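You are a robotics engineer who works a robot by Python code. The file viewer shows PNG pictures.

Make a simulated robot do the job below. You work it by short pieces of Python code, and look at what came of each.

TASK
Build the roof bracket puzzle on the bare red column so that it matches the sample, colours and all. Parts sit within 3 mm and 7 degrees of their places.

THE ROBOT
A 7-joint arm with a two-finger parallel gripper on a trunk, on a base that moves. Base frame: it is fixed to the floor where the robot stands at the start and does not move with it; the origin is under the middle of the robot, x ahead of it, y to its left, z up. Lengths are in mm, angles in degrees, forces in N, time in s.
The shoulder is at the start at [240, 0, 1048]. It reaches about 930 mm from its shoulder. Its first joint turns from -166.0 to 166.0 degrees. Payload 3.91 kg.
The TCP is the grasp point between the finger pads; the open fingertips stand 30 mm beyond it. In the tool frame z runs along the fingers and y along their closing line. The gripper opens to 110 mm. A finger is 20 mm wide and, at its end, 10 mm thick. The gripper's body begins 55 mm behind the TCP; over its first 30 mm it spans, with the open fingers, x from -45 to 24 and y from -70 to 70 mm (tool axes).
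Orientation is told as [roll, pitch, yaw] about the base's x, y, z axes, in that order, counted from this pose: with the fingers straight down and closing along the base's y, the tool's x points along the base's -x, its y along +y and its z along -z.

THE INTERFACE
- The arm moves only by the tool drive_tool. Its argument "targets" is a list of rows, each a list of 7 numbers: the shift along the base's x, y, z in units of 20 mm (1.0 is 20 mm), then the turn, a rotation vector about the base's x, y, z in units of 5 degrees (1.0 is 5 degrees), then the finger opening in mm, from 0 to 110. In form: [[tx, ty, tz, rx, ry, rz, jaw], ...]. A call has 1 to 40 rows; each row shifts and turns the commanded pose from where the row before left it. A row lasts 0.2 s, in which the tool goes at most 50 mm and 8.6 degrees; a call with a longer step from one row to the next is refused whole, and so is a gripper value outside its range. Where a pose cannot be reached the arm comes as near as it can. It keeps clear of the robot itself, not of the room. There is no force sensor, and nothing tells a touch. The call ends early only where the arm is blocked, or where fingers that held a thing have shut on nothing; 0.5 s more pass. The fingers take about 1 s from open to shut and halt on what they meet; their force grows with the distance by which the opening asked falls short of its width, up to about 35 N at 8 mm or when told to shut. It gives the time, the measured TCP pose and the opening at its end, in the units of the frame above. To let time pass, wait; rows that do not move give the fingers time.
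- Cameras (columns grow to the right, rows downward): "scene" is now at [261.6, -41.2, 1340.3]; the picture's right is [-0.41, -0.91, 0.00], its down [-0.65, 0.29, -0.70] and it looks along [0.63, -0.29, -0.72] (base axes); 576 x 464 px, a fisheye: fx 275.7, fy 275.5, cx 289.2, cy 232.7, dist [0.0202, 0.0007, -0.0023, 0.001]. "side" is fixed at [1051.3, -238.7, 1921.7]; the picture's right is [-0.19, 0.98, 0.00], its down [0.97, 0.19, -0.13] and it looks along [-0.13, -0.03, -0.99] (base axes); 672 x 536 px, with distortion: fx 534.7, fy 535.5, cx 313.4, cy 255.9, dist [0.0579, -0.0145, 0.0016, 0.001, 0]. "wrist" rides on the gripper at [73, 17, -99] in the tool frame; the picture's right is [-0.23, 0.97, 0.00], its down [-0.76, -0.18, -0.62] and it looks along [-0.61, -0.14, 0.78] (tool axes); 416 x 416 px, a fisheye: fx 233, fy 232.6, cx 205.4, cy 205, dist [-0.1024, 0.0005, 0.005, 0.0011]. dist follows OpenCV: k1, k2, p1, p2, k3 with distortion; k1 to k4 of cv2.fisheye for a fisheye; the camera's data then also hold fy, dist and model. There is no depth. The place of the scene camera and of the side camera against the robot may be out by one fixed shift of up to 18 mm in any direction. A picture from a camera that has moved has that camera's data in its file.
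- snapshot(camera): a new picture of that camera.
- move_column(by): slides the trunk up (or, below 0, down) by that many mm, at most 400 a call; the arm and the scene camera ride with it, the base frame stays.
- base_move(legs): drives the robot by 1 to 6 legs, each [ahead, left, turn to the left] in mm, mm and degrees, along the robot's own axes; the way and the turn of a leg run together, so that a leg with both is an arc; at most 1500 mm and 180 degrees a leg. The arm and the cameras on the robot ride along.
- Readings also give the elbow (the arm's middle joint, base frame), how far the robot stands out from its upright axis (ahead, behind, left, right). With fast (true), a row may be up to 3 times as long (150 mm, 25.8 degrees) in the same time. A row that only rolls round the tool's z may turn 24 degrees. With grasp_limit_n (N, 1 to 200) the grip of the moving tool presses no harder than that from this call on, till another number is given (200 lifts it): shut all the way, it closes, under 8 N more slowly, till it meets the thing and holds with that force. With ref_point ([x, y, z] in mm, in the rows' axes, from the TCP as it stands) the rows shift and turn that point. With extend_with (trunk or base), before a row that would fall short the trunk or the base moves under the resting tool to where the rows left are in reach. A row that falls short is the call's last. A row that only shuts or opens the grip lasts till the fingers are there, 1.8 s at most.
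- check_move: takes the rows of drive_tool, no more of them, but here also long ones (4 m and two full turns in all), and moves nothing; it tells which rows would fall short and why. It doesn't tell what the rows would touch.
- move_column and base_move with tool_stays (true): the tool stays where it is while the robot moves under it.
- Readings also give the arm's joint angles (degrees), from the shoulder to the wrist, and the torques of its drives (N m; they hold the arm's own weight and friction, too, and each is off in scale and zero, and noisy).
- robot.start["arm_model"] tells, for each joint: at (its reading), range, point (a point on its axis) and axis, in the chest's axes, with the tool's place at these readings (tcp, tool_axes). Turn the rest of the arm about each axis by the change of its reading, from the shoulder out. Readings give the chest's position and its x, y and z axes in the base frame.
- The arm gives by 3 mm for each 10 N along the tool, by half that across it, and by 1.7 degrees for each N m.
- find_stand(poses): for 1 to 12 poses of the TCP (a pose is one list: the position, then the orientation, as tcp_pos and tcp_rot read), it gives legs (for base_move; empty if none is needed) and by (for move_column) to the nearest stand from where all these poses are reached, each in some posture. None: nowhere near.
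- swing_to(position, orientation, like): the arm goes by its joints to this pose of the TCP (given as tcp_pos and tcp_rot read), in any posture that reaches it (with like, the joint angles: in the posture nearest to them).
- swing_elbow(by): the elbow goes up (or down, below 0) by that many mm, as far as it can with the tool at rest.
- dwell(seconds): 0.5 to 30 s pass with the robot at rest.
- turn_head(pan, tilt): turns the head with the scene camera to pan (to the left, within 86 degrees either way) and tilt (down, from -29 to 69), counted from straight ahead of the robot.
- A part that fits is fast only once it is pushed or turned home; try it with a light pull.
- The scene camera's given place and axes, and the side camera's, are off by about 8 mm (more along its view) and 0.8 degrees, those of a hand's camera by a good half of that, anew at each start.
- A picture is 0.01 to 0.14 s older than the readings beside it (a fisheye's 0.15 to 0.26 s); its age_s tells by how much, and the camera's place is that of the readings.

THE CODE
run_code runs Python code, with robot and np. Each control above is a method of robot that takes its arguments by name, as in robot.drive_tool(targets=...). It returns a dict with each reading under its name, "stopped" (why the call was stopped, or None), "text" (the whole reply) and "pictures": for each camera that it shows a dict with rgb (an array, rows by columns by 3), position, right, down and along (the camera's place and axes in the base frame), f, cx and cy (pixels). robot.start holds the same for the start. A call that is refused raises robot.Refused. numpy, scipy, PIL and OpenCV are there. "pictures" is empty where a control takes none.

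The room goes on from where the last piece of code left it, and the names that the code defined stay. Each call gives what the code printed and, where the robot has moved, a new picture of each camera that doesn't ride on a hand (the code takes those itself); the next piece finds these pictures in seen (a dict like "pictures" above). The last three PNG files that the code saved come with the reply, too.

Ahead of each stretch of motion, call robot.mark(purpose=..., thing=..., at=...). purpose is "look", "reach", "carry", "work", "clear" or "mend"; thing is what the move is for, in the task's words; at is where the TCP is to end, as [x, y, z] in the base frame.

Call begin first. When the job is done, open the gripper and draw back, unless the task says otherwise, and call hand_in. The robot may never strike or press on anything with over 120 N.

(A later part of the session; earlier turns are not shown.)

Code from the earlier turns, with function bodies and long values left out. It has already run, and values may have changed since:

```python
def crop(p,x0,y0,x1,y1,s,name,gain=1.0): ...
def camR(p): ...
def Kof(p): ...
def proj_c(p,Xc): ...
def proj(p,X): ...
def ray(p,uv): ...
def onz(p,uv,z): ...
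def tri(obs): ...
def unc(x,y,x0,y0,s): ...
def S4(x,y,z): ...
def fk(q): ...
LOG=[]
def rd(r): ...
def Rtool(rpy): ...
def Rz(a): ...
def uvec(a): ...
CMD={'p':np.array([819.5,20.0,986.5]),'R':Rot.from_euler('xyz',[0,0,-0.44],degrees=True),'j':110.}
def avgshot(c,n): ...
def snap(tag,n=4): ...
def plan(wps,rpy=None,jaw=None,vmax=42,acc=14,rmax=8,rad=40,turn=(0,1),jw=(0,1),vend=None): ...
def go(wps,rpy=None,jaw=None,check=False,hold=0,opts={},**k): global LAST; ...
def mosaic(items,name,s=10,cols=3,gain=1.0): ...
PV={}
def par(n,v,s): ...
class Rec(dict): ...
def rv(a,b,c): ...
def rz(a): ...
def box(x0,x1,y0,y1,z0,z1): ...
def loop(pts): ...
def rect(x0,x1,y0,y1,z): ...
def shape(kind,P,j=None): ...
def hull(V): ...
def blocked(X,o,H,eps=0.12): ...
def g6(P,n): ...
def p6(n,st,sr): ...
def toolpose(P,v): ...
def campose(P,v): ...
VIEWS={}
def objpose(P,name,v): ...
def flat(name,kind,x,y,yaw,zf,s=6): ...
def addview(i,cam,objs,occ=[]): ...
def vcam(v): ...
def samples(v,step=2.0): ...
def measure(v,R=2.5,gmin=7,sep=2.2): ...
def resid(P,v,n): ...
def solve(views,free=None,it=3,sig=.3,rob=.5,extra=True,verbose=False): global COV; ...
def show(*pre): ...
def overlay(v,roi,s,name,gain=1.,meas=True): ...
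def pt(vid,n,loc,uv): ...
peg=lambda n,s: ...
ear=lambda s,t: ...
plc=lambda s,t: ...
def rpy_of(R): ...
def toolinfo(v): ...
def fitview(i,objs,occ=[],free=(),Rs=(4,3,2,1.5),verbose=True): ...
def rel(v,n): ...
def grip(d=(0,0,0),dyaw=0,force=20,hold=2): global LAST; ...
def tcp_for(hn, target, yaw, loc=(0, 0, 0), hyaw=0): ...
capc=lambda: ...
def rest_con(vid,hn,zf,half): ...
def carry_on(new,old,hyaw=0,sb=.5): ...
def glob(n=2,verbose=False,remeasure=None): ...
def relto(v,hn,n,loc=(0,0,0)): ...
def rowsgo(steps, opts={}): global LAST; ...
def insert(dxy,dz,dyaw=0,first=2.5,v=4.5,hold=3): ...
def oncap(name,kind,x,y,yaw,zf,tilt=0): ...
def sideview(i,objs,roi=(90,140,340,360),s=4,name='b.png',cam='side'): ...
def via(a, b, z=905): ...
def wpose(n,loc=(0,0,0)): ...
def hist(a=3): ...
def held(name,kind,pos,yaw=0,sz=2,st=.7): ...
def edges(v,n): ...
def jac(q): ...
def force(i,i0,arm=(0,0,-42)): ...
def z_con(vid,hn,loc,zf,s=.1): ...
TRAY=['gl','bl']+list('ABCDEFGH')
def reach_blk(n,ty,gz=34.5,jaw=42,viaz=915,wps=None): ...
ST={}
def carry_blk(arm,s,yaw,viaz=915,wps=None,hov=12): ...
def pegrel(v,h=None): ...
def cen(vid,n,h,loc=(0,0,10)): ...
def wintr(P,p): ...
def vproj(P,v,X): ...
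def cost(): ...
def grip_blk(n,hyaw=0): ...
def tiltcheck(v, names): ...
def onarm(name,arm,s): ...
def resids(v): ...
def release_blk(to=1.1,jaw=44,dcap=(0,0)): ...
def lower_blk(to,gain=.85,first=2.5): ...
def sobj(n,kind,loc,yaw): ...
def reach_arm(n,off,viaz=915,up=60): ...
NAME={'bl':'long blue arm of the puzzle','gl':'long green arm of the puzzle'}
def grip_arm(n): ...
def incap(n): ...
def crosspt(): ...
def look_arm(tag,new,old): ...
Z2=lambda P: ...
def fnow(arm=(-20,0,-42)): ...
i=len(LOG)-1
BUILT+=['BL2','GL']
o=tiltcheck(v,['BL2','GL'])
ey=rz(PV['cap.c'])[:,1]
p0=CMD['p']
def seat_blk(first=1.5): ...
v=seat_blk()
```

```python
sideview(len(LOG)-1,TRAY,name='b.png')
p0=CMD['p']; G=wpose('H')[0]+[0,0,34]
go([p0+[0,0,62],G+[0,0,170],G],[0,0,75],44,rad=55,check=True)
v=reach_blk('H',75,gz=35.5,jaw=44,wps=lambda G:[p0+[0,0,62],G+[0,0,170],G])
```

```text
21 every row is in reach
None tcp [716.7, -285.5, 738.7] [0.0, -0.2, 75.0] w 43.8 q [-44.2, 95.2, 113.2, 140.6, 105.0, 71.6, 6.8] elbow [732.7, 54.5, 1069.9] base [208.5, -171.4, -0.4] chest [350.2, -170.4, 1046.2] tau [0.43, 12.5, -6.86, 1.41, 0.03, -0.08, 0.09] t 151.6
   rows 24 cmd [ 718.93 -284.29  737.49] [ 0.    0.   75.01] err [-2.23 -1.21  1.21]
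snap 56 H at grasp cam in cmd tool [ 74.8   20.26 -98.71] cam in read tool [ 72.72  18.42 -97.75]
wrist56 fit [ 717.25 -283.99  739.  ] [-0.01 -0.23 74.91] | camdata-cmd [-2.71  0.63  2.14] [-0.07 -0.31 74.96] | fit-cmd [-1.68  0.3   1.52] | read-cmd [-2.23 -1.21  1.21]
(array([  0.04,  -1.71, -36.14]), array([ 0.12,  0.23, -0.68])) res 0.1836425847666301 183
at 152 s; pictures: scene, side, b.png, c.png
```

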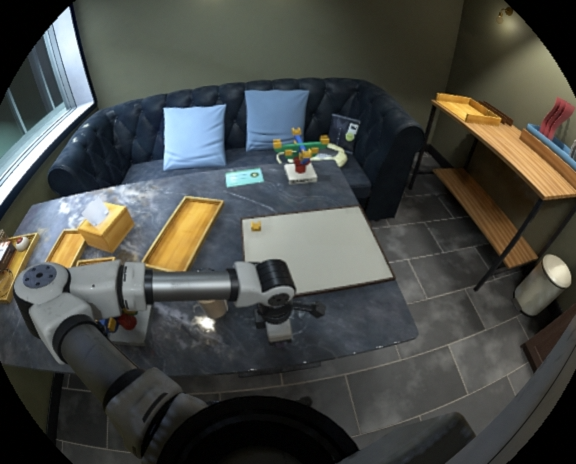

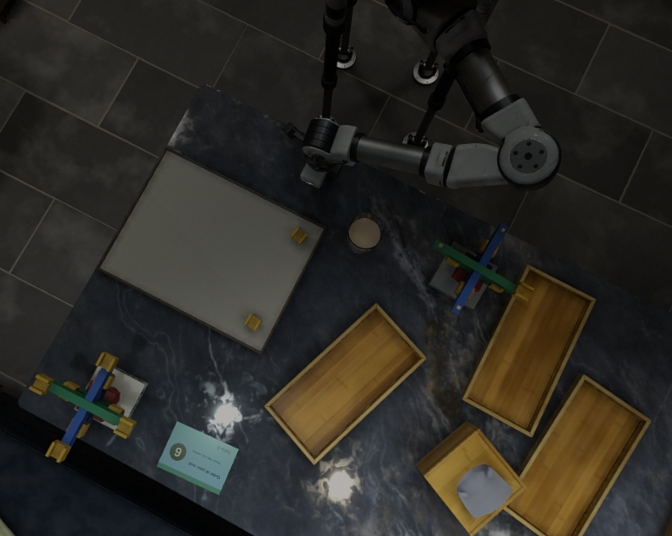

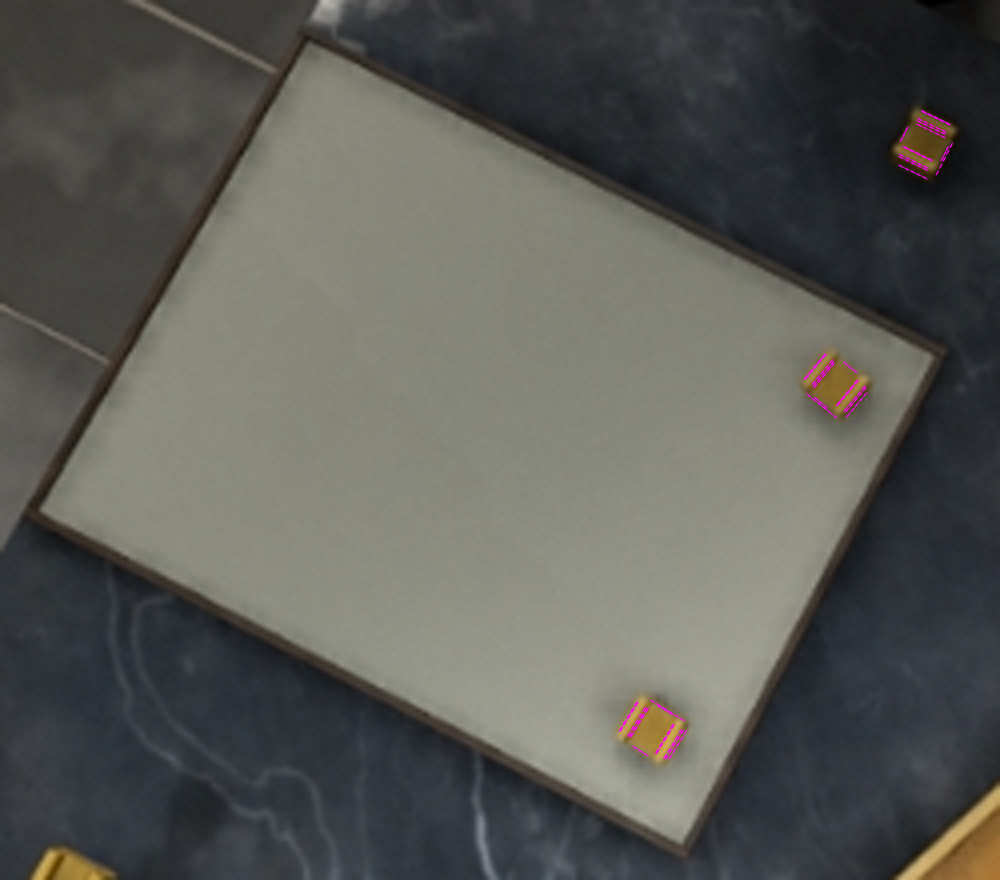

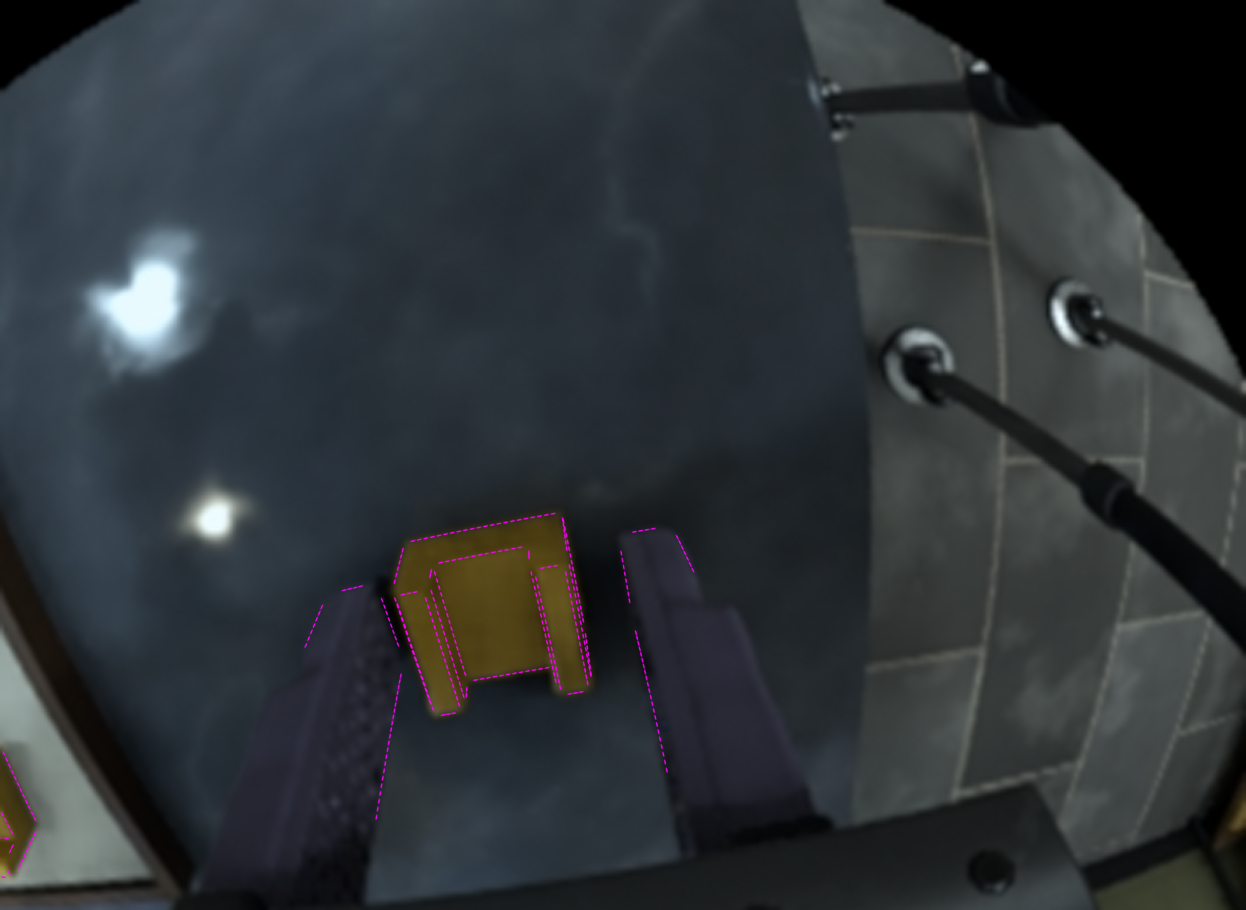

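```python
grip_blk('H'); p0=CMD['p']
OFFC=np.array([-1.2,.4,1.0])
v=carry_blk('GL',-1,70,wps=lambda H:[p0+[0,0,170],H+[0,0,48],H],hov=13)
overlay(v,(110,100,330,270),5.5,'a.png',meas=True); crop(LOG[-1]['wrist'],110,100,330,270,5.5,'b.png',1.3); show(v['id'])
```

```text
None tcp [716.7, -285.5, 738.6] [0.0, -0.2, 75.0] w 29.3 q [-44.2, 95.2, 113.2, 140.6, 105.0, 71.6, 6.8] elbow [732.7, 54.5, 1069.9] base [208.5, -171.4, -0.4] chest [350.2, -170.4, 1046.2] tau [0.36, 12.9, -7.09, 1.55, 0.0, -0.06, 0.06] t 153.4
snap 57 H gripped cam in cmd tool [ 74.77  20.17 -98.61] cam in read tool [ 72.69  18.32 -97.75]
wrist57 fit [ 716.84 -284.17  738.68] [-0.19 -0.27 74.94] | camdata-cmd [-2.61  0.63  2.03] [-0.07 -0.31 74.96] | fit-cmd [-2.08  0.12  1.19] | read-cmd [-2.23 -1.21  1.11]
H_h.x=-0.35(0.17)  H_h.y=0.17(0.10)  H_h.z=-35.63(0.26)  H_h.a=-0.00(0.15)  H_h.b=0.19(0.23)  H_h.c=-0.33(0.33)
None tcp [851.3, -16.8, 893.8] [-0.1, -0.1, 70.7] w 29.3 q [-80.7, 97.2, 86.3, 117.6, 82.1, 89.9, 71.8] elbow [545.8, 171.1, 1095.6] base [208.5, -171.4, -0.4] chest [350.2, -170.4, 1046.1] tau [0.48, 14.7, -9.14, -1.25, 0.0, -0.06, 0.09] t 157.3
   rows 19 cmd [852.62 -15.85 894.28] [ 0.    0.   70.42] err [-1.32 -0.95 -0.48]
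snap 58 H over peg cam in cmd tool [ 73.74  17.1  -98.32] cam in read tool [ 72.15  16.35 -98.95]
wrist58 fit [851.91 -15.12 894.91] [-0.05 -0.09 70.87] | camdata-cmd [0.24 0.84 1.59] [-0.11 -0.18 70.76] | fit-cmd [-0.72  0.73  0.64] | read-cmd [-1.32 -0.95 -0.48]
H_h.x=-0.22(0.15)  H_h.y=0.16(0.08)  H_h.z=-35.75(0.30)  H_h.a=-0.02(0.14)  H_h.b=0.23(0.20)  H_h.c=-0.14(0.24)
H over peg       fit [-0.7   0.76  0.58] fk [-0.26 -0.89 -1.28] read [-1.32 -0.95 -0.48] cam [0.24 0.84 1.59] rot [-0.06 -0.11  0.44]
block to peg [ 0.69 -0.41 12.38] [-0.09  0.11  0.66] {'fin': 0.12, 'H_h': 0.19, 'cap': 0.14, 'BS': 0.17, 'pE': 0.39, 'pC': 0.11, 'pA': 0.34, 'BL2': 0.12, 'GL': 0.23}
wrist58.x=-0.94(0.24)  wrist58.y=-0.08(0.24)  wrist58.z=-1.01(0.26)  wrist58.a=-0.05(0.08)  wrist58.b=0.07(0.06)  wrist58.c=0.11(0.08)
at 157 s; pictures: scene, side, a.png, b.png
```

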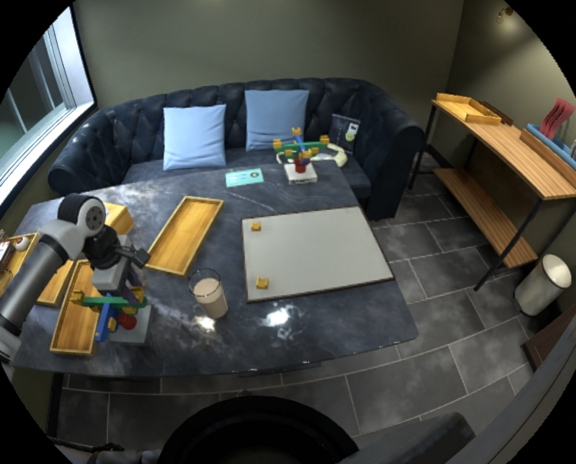

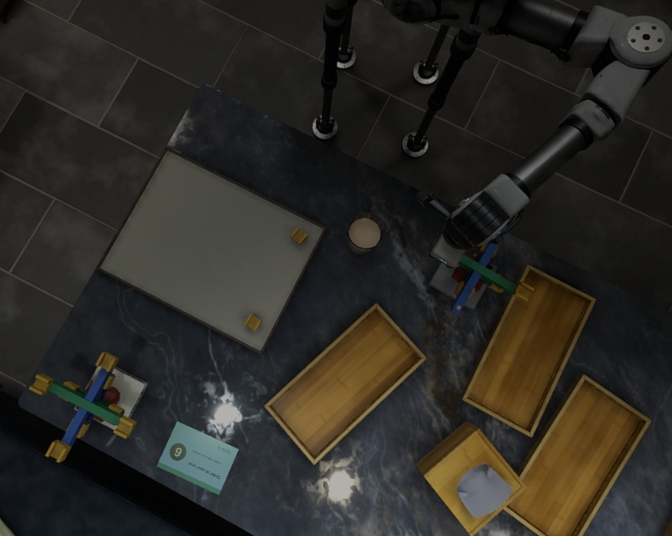

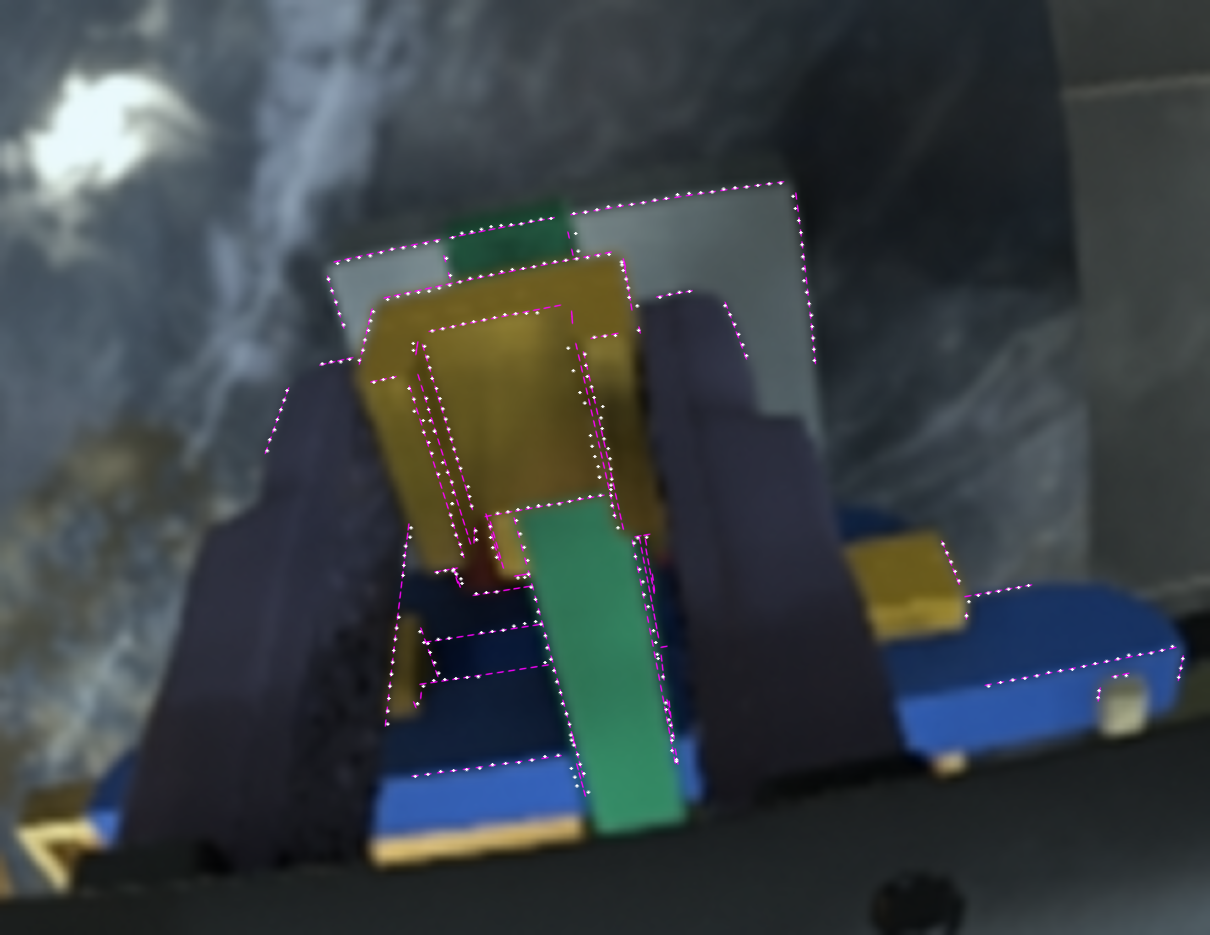

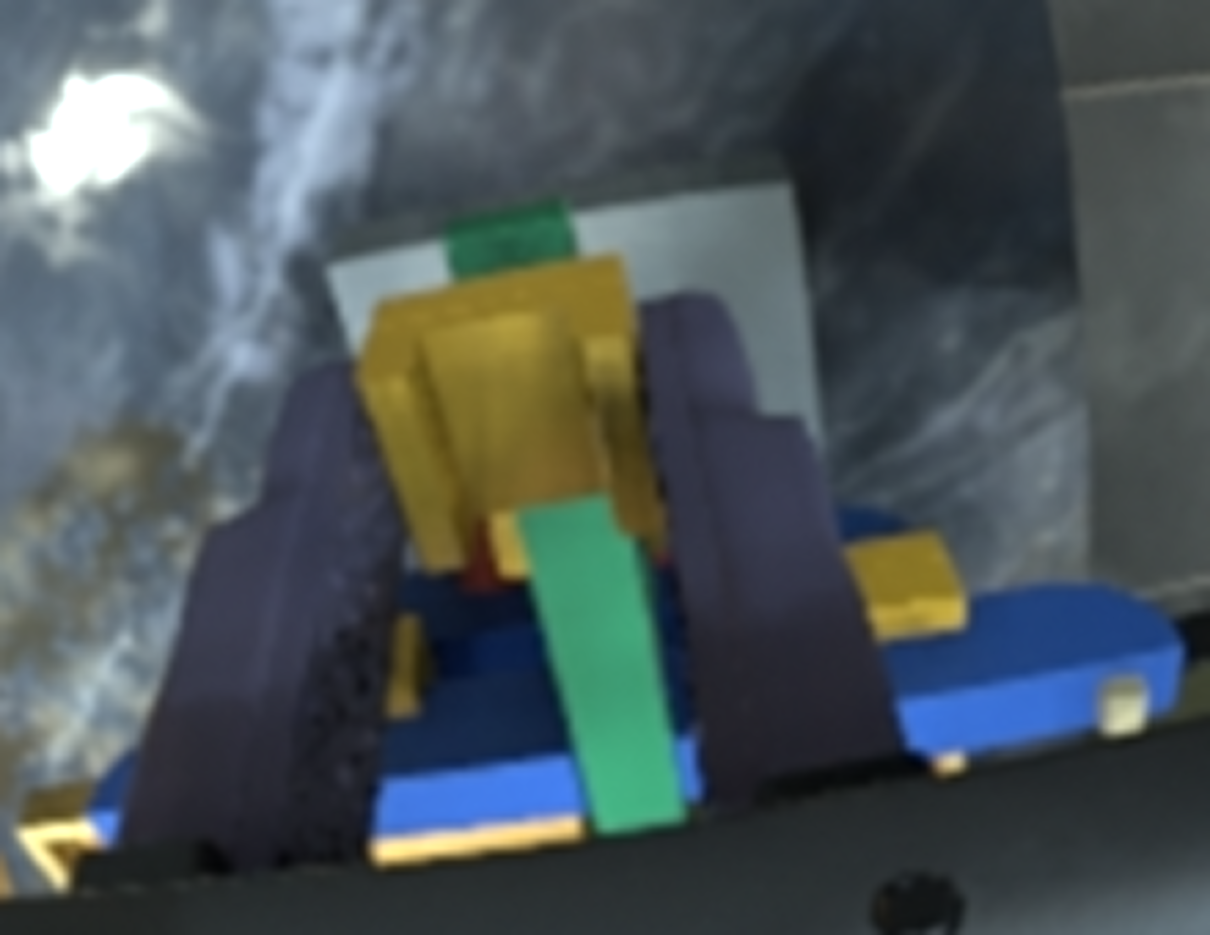

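```python
v=seat_blk(first=2.5)
overlay(v,(110,100,330,270),5.5,'b.png',meas=False)
```

```text
None tcp [851.6, -17.1, 886.1] [0.0, -0.1, 69.9] w 29.3 q [-80.7, 96.6, 87.3, 117.8, 83.0, 89.3, 72.4] elbow [545.8, 174.1, 1088.0] base [208.5, -171.4, -0.4] chest [350.2, -170.4, 1046.1] tau [0.36, 15.17, -9.4, -0.8, -0.06, -0.04, 0.07] t 158.8
   cmd [852.09 -16.29 885.9 ] 69.85894910455092 err [-0.49 -0.81  0.2 ]
snap 59 H lowered cam in cmd tool [ 74.45  17.95 -97.5 ] cam in read tool [ 73.33  17.83 -97.43]
wrist59 fit [851.31 -15.48 885.93] [-0.16 -0.15 69.85] | camdata-cmd [-0.64  0.3   0.73] [ 0.03 -0.18 69.86] | fit-cmd [-0.79  0.8   0.04] | read-cmd [-0.49 -0.81  0.2 ]
block to peg [ 0.14 -0.02  3.46] [-0.18  0.08 -0.36] {'fin': 0.21, 'H_h': 0.17, 'cap': 0.12, 'BS': 0.26, 'pE': 0.53, 'pC': 0.2, 'pA': 0.44, 'BL2': 0.21, 'GL': 0.3}
force [ 0.27  0.25 -1.06]
None tcp [852.3, -17.6, 884.8] [0.0, -0.1, 69.9] w 29.3 q [-80.7, 96.5, 87.5, 117.8, 83.2, 89.2, 72.4] elbow [543.2, 176.3, 1091.5] base [208.5, -171.4, -0.4] chest [350.2, -170.4, 1046.1] tau [0.36, 14.84, -9.21, -0.8, 0.03, -0.1, 0.09] t 159.4
   cmd [852.09 -16.29 883.74] 69.85894910455092 err [ 0.21 -1.31  1.06]
None tcp [852.3, -17.6, 884.8] [0.0, -0.1, 69.9] w 44.4 q [-80.7, 96.5, 87.5, 117.8, 83.2, 89.2, 72.4] elbow [543.2, 176.3, 1091.5] base [208.5, -171.4, -0.4] chest [350.2, -170.4, 1046.1] tau [0.37, 15.35, -9.22, -0.93, -0.04, -0.03, 0.06] t 160.2
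   cmd [852.09 -16.29 883.74] 69.85894910455092 err [ 0.21 -1.31  1.06]
snap 60 H released cam in cmd tool [ 74.53  16.43 -97.76] cam in read tool [ 73.19  17.13 -96.83]
wrist60 fit [851.11 -15.7  884.65] [-0.23 -0.21 69.87] | camdata-cmd [ 0.84 -0.26  1.05] [-0.04 -0.21 69.91] | fit-cmd [-0.98  0.59  0.91] | read-cmd [ 0.21 -1.31  1.06]
pH.x=0.26(0.21)  pH.y=-0.08(0.14)  pH.c=-0.10(0.30)
{'cap': 0.18, 'BS': 0.04, 'pE': 0.45, 'pA': 0.31, 'BL2': 0.23, 'GL': 0.23, 'pH': 0.22}
  moved? pH [ 0.23 -0.17 -0.29 -0.51 -0.36 -0.45]
at 160 s; pictures: scene, side, b.png
```

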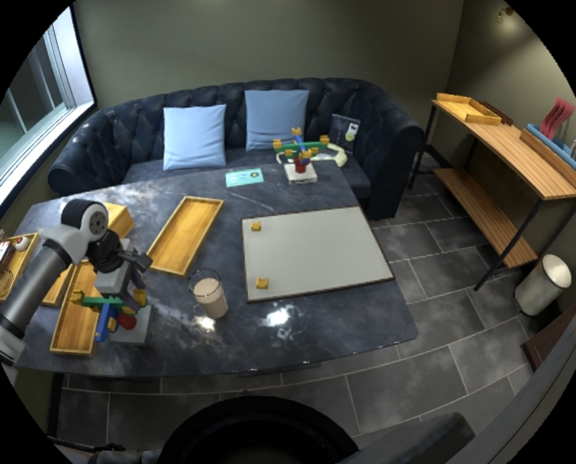

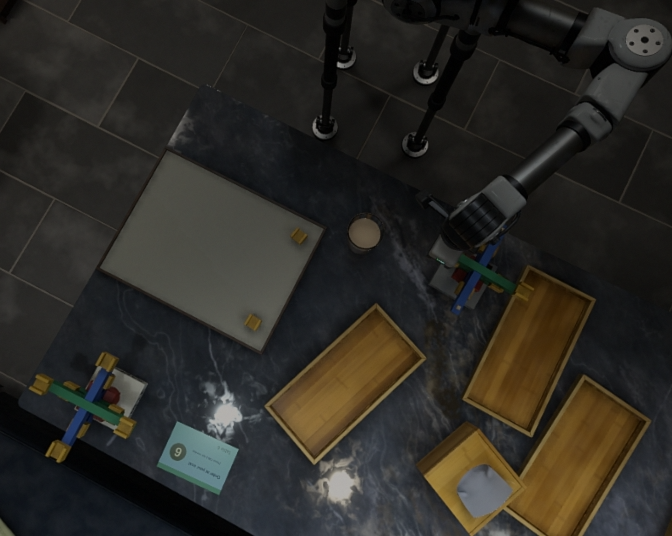

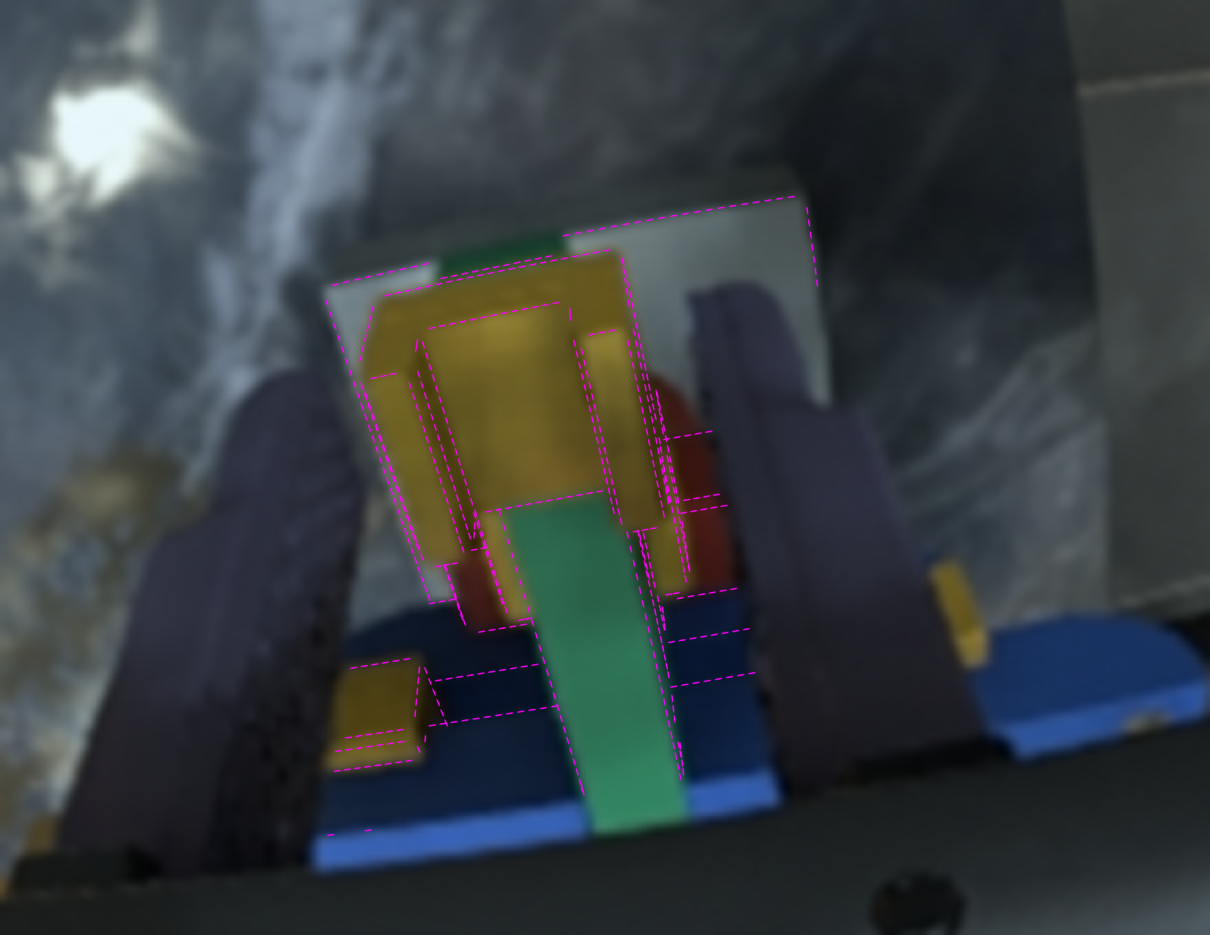

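```python
OFF=np.array([-.8,0,1.2])
v=reach_blk('G',160,jaw=44,viaz=920)
assert np.median(np.abs(resid(PV,v,'G')))<.4 and len(v['M']['G']['w'])>90
grip_blk('G')
v=carry_blk('BL2',1,160,viaz=920,hov=13)
overlay(v,(110,100,330,270),5.5,'a.png',meas=True)
```

```text
None tcp [1075.7, -368.2, 743.4] [0.0, -0.1, 160.2] w 44.4 q [-11.4, 88.5, 105.0, 58.1, 83.1, 76.5, -26.8] elbow [810.8, -139.2, 1029.2] base [208.5, -171.4, -0.4] chest [350.2, -170.4, 1046.1] tau [0.36, 22.72, -7.78, -0.83, 0.01, -0.05, 0.06] t 164.9
   rows 23 cmd [1077.08 -366.37  743.78] [  0.    0.  160.3] err [-1.38 -1.83 -0.38]
snap 61 G at grasp cam in cmd tool [ 71.71  18.97 -97.62] cam in read tool [ 72.25  16.65 -98.13]
wrist61 fit [1075.46 -366.85  745.21] [  0.09  -0.1  160.31] | camdata-cmd [-3.18 -0.86  0.75] [  0.13  -0.13 160.29] | fit-cmd [-1.62 -0.48  1.43] | read-cmd [-1.38 -1.83 -0.38]
(array([ -0.63,  -0.81, -34.81]), array([  0.1 ,  -0.1 , 179.81])) res 0.21029576412095513 221
None tcp [1075.7, -368.2, 743.4] [0.0, -0.1, 160.2] w 29.8 q [-11.4, 88.5, 105.0, 58.1, 83.1, 76.5, -26.8] elbow [810.8, -139.2, 1029.2] base [208.5, -171.4, -0.4] chest [350.2, -170.4, 1046.1] tau [0.4, 22.61, -7.88, -1.02, 0.0, -0.07, 0.06] t 166.5
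snap 62 G gripped cam in cmd tool [ 71.71  18.97 -97.62] cam in read tool [ 72.25  16.65 -98.13]
wrist62 fit [1073.89 -367.23  744.69] [  0.13  -0.12 160.29] | camdata-cmd [-3.19 -0.86  0.75] [  0.13  -0.13 160.29] | fit-cmd [-3.19 -0.86  0.91] | read-cmd [-1.38 -1.83 -0.38]
G_h.x=-0.85(0.17)  G_h.y=0.08(0.08)  G_h.z=-34.21(0.27)  G_h.a=0.03(0.14)  G_h.b=0.09(0.19)  G_h.c=-0.09(0.24)
None tcp [967.1, 37.8, 893.8] [0.0, -0.1, 160.2] w 29.8 q [-67.5, 101.8, 94.5, 90.0, 78.1, 85.8, -2.3] elbow [622.4, 139.3, 1115.9] base [208.5, -171.4, -0.4] chest [350.2, -170.4, 1045.9] tau [0.42, 19.09, -9.7, -1.57, -0.04, -0.02, 0.06] t 170.8
   rows 21 cmd [966.89  38.08 892.94] [  0.     0.   160.14] err [ 0.21 -0.28  0.86]
snap 63 G over peg cam in cmd tool [ 72.37  17.22 -97.96] cam in read tool [ 71.88  17.1  -97.23]
wrist63 fit [964.01  37.8  893.17] [  0.15  -0.15 160.14] | camdata-cmd [-2.09  0.77  1.25] [  0.04  -0.23 160.13] | fit-cmd [-2.88 -0.27  0.24] | read-cmd [ 0.21 -0.28  0.86]
G_h.x=-1.04(0.15)  G_h.y=0.15(0.07)  G_h.z=-33.73(0.30)  G_h.a=0.03(0.14)  G_h.b=0.04(0.17)  G_h.c=-0.01(0.19)
G over peg       fit [-2.76 -0.34  0.36] fk [-1.31 -0.66 -1.53] read [ 0.21 -0.28  0.86] cam [-2.09  0.77  1.25] rot [ 0.14 -0.17  0.03]
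block to peg [-1.2  -1.37 12.69] [ 0.16 -0.12  0.11] {'fin': 0.18, 'G_h': 0.25, 'cap': 0.1, 'GS2': 0.16, 'pE': 0.09, 'pA': 0.26, 'BL2': 0.21, 'GL': 0.19, 'pH': 0.06}
at 171 s; pictures: scene, side, c.png, a.png
```

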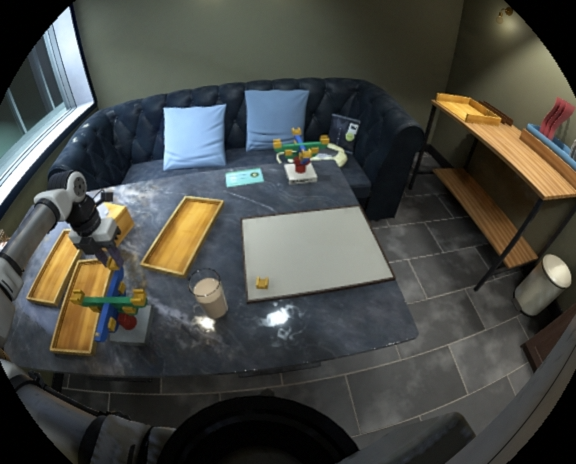

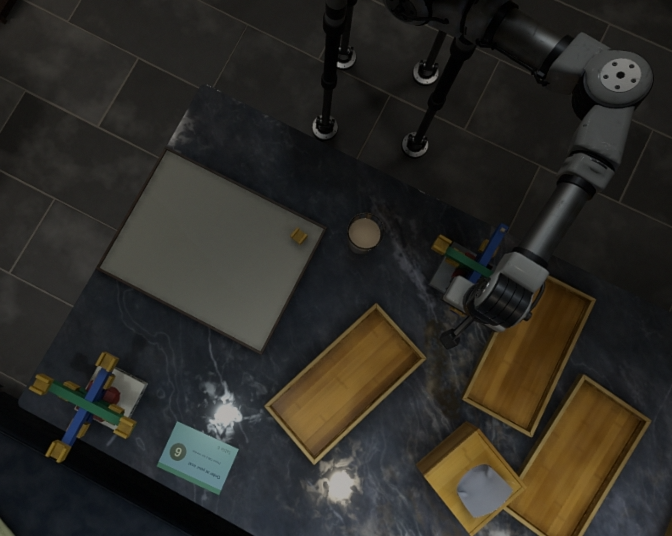

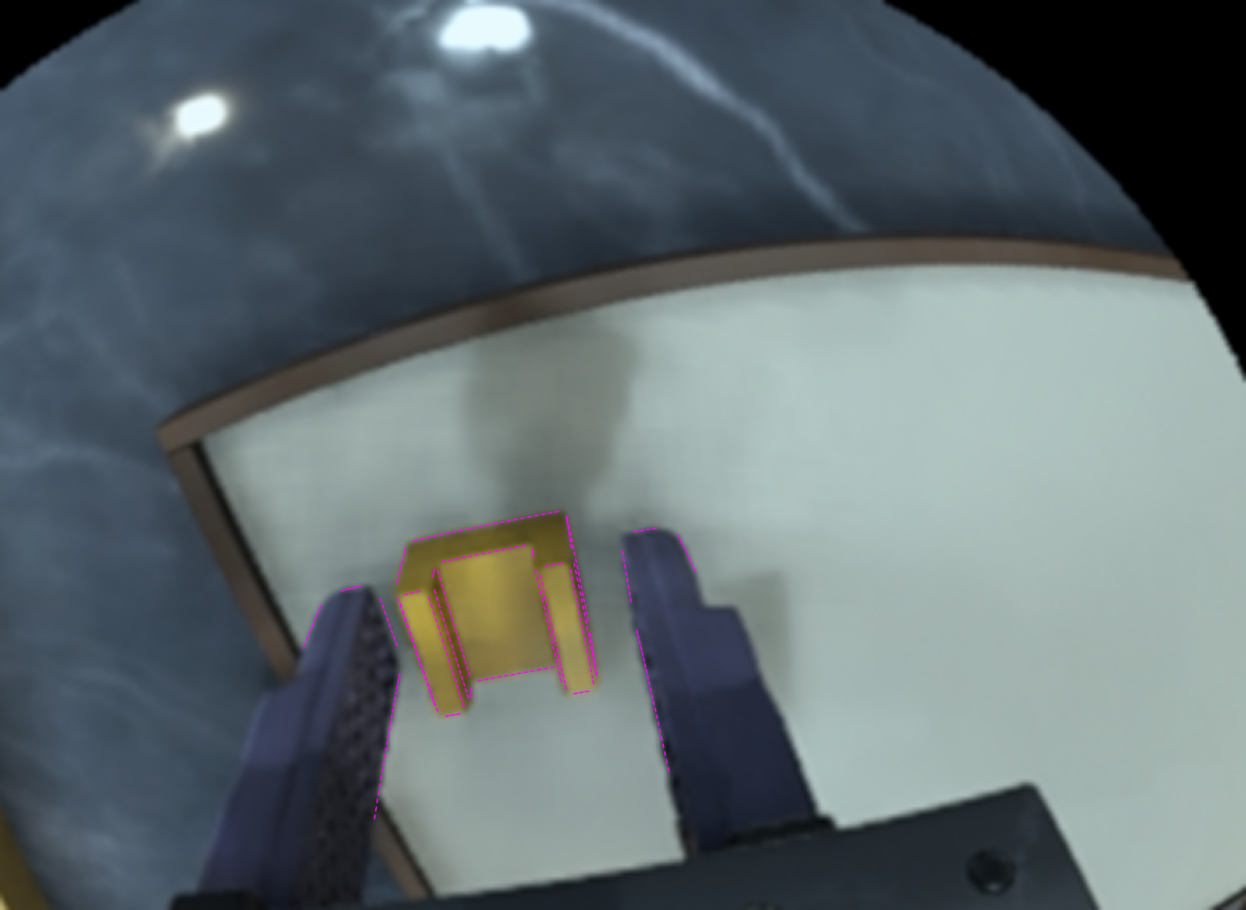

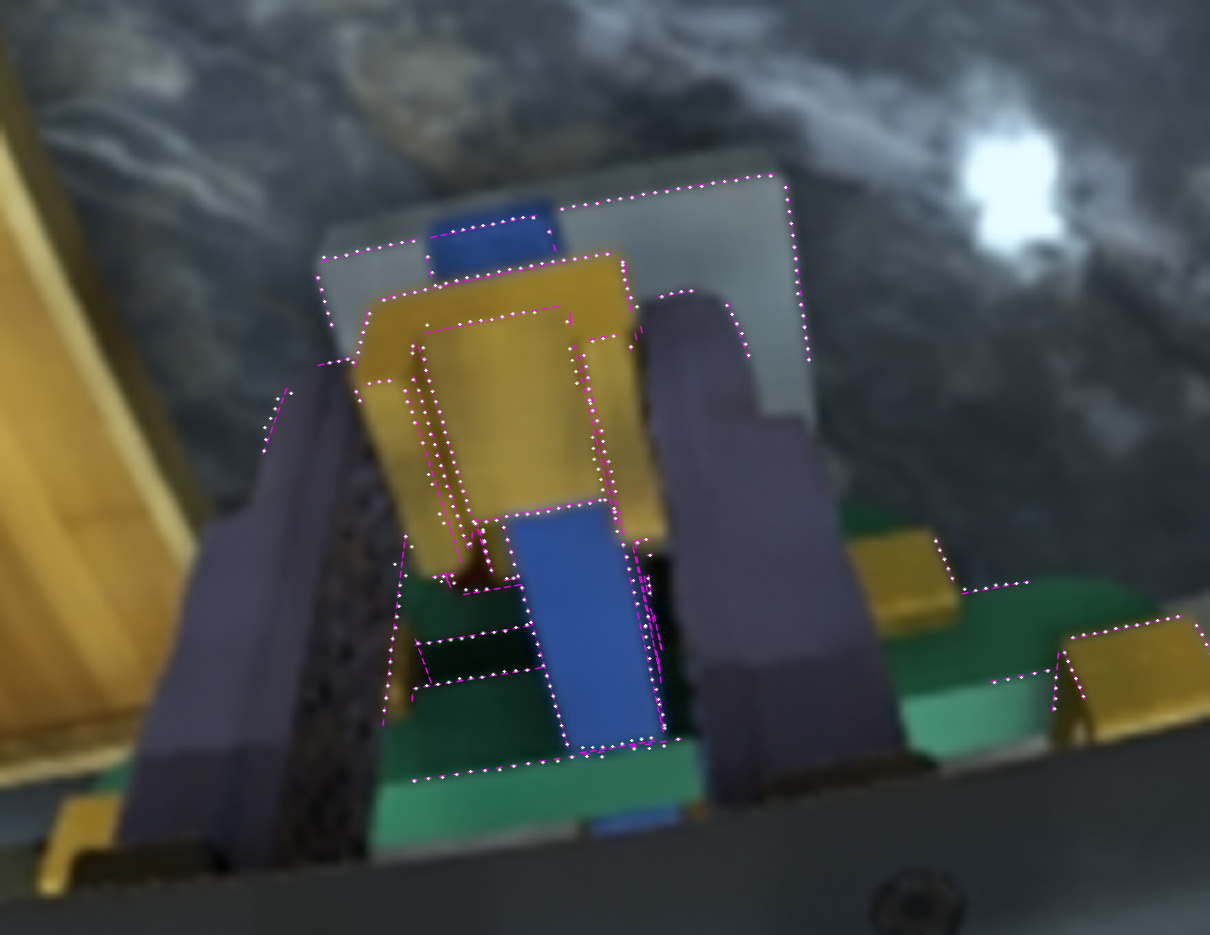

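```python
def seat_blk(first=2.5,gain=.75):
    v=lower_blk(4.3,gain=gain,first=first); rs=resids(v)
    assert np.abs(ST['r'][:2]).max()<1.1 and ST['r'][2]<5.4 and abs(ST['F'][2])<1.5 and rs[ST['arm']]<.4 and rs[ST['h']]<.45 and rs.get('cap',0)<.45
    F=ST['F'][:2]; c,a=wpose(ST['arm']); rc=(rz(a-PV['cap.c'])@[ST['r'][0],ST['r'][1],0])[:2]
    dc=np.where(np.abs(F)>.8,np.clip(F*.2,-.5,.5),0)-np.where(np.abs(rc)>.4,.6*rc,0)
    return release_blk(to=1.3,dcap=dc)
v=seat_blk()
overlay(v,(110,100,330,270),5.5,'b.png',meas=False)
```

```text
None tcp [968.9, 37.6, 885.3] [0.0, -0.2, 160.2] w 29.8 q [-67.1, 101.2, 95.1, 89.6, 78.6, 85.3, -2.2] elbow [623.2, 138.4, 1113.6] base [208.5, -171.4, -0.4] chest [350.2, -170.4, 1045.9] tau [0.67, 18.53, -9.59, -1.63, -0.01, -0.13, 0.07] t 172.3
   cmd [968.08  38.74 884.54] 160.1415451570264 err [ 0.82 -1.14  0.76]
snap 64 G lowered cam in cmd tool [ 74.15  18.02 -97.86] cam in read tool [ 72.64  17.3  -97.35]
wrist64 fit [966.18  37.88 886.35] [  0.09  -0.18 160.08] | camdata-cmd [-0.75 -0.94  1.04] [  0.13  -0.17 160.29] | fit-cmd [-1.9  -0.86  1.81] | read-cmd [ 0.82 -1.14  0.76]
block to peg [ 0.68 -0.51  5.75] [ 0.11 -0.14  0.02] {'fin': 0.25, 'G_h': 0.23, 'cap': 0.14, 'GS2': 0.4, 'BS': 0.14, 'pB': 0.3, 'pE': 0.07, 'pA': 0.39, 'BL2': 0.23, 'GL': 0.22, 'pH': 0.28}
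force [-0.54 -0.06  0.96]
Traceback (most recent call last):
  File "code66", line 8, in <module>
    v=seat_blk()
  File "code66", line 4, in seat_blk
    assert np.abs(ST['r'][:2]).max()<1.1 and ST['r'][2]<5.4 and abs(ST['F'][2])<1.5 and rs[ST['arm']]<.4 and rs[ST['h']]<.45 and rs.get('cap',0)<.45
           ^^^^^^^^^^^^^^^^^^^^^^^^^^^^^^^^^^^^^^^^^^^^^^^^^^^^^^^^^^^^^^^^^^^^^^^^^^^^^^^^^^^^^^^^^^^^^^^^^^^^^^^^^^^^^^^^^^^^^^^^^^^^^^^^^^^^^^^^^
AssertionError
at 172 s; pictures: scene, side, b.png
```

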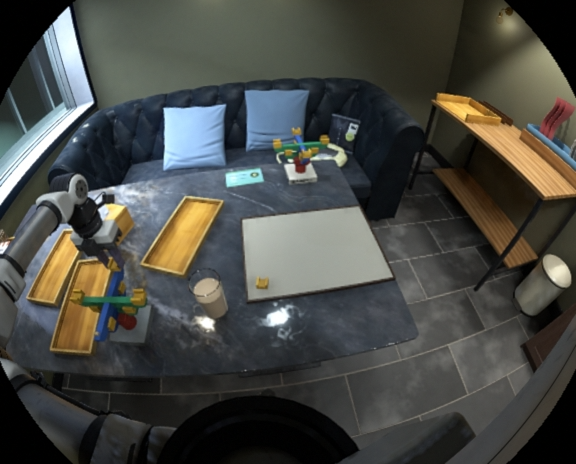

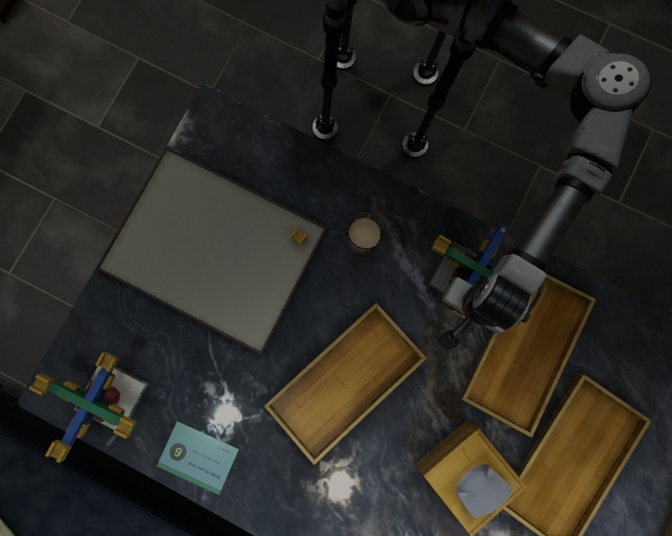

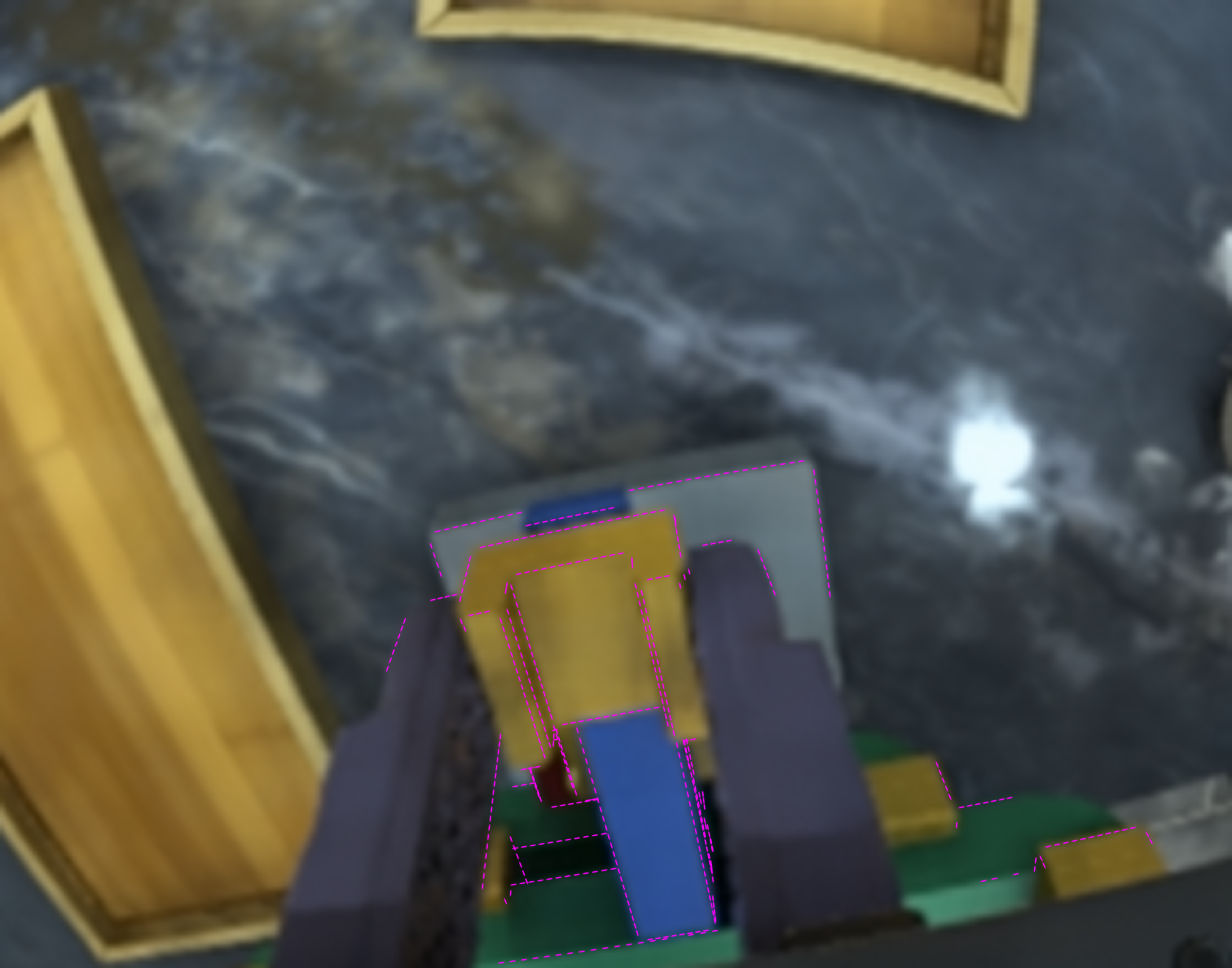

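```python
d=rz(PV['cap.c'])@np.array([-.9,.35,0])
rowsgo([(d[0],d[1],0,0,0),(0,0,-1,0,0)]+[(0,0,0,0,0)]*3)
e=snap('G lowered 2',6); i=len(LOG)-1
v=fitview(i,['fin',ST['h']]+BUILT,verbose=False); pegrel(v); ST['F']=force(i,ST['i0'],(0,0,-33)); print('force',ST['F']); VIEWS.pop(v['id'])
overlay(v,(110,100,330,270),5.5,'a.png',meas=False); rs=resids(v)
assert np.abs(ST['r'][:2]).max()<.8 and ST['r'][2]<4.6 and np.abs(ST['F']).max()<1 and rs['BL2']<.35 and rs['GL']<.4
v=release_blk(to=1.3)
overlay(v,(110,100,330,270),5.5,'b.png',meas=False)
```

```text
None tcp [968.1, 38.7, 883.8] [0.0, -0.1, 160.2] w 29.8 q [-67.3, 101.1, 95.1, 89.6, 78.7, 85.1, -2.0] elbow [620.9, 138.9, 1114.1] base [208.5, -171.4, -0.4] chest [350.2, -170.4, 1045.9] tau [0.37, 18.85, -9.55, -1.51, -0.01, -0.05, 0.05] t 173.4
   cmd [967.36  39.38 883.54] 160.1415451570264 err [ 0.74 -0.68  0.26]
snap 65 G lowered 2 cam in cmd tool [ 73.5   17.02 -99.76] cam in read tool [ 72.38  16.71 -99.63]
wrist65 fit [965.87  38.54 885.22] [ -0.06  -0.25 159.94] | camdata-cmd [-0.99  0.47  3.02] [  0.08  -0.22 160.17] | fit-cmd [-1.49 -0.83  1.67] | read-cmd [ 0.74 -0.68  0.26]
block to peg [0.12 0.09 4.62] [-0.03 -0.2  -0.12] {'fin': 0.26, 'G_h': 0.2, 'cap': 0.18, 'GS2': 0.21, 'BS': 0.72, 'pB': 0.15, 'pE': 0.24, 'pA': 0.42, 'BL2': 0.29, 'GL': 0.23, 'pH': 0.16}
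force [-0.11 -0.12  0.55]
Traceback (most recent call last):
  File "code67", line 7, in <module>
    assert np.abs(ST['r'][:2]).max()<.8 and ST['r'][2]<4.6 and np.abs(ST['F']).max()<1 and rs['BL2']<.35 and rs['GL']<.4
           ^^^^^^^^^^^^^^^^^^^^^^^^^^^^^^^^^^^^^^^^^^^^^^^^^^^^^^^^^^^^^^^^^^^^^^^^^^^^^^^^^^^^^^^^^^^^^^^^^^^^^^^^^^^^^
AssertionError
at 173 s; pictures: scene, side, a.png
```

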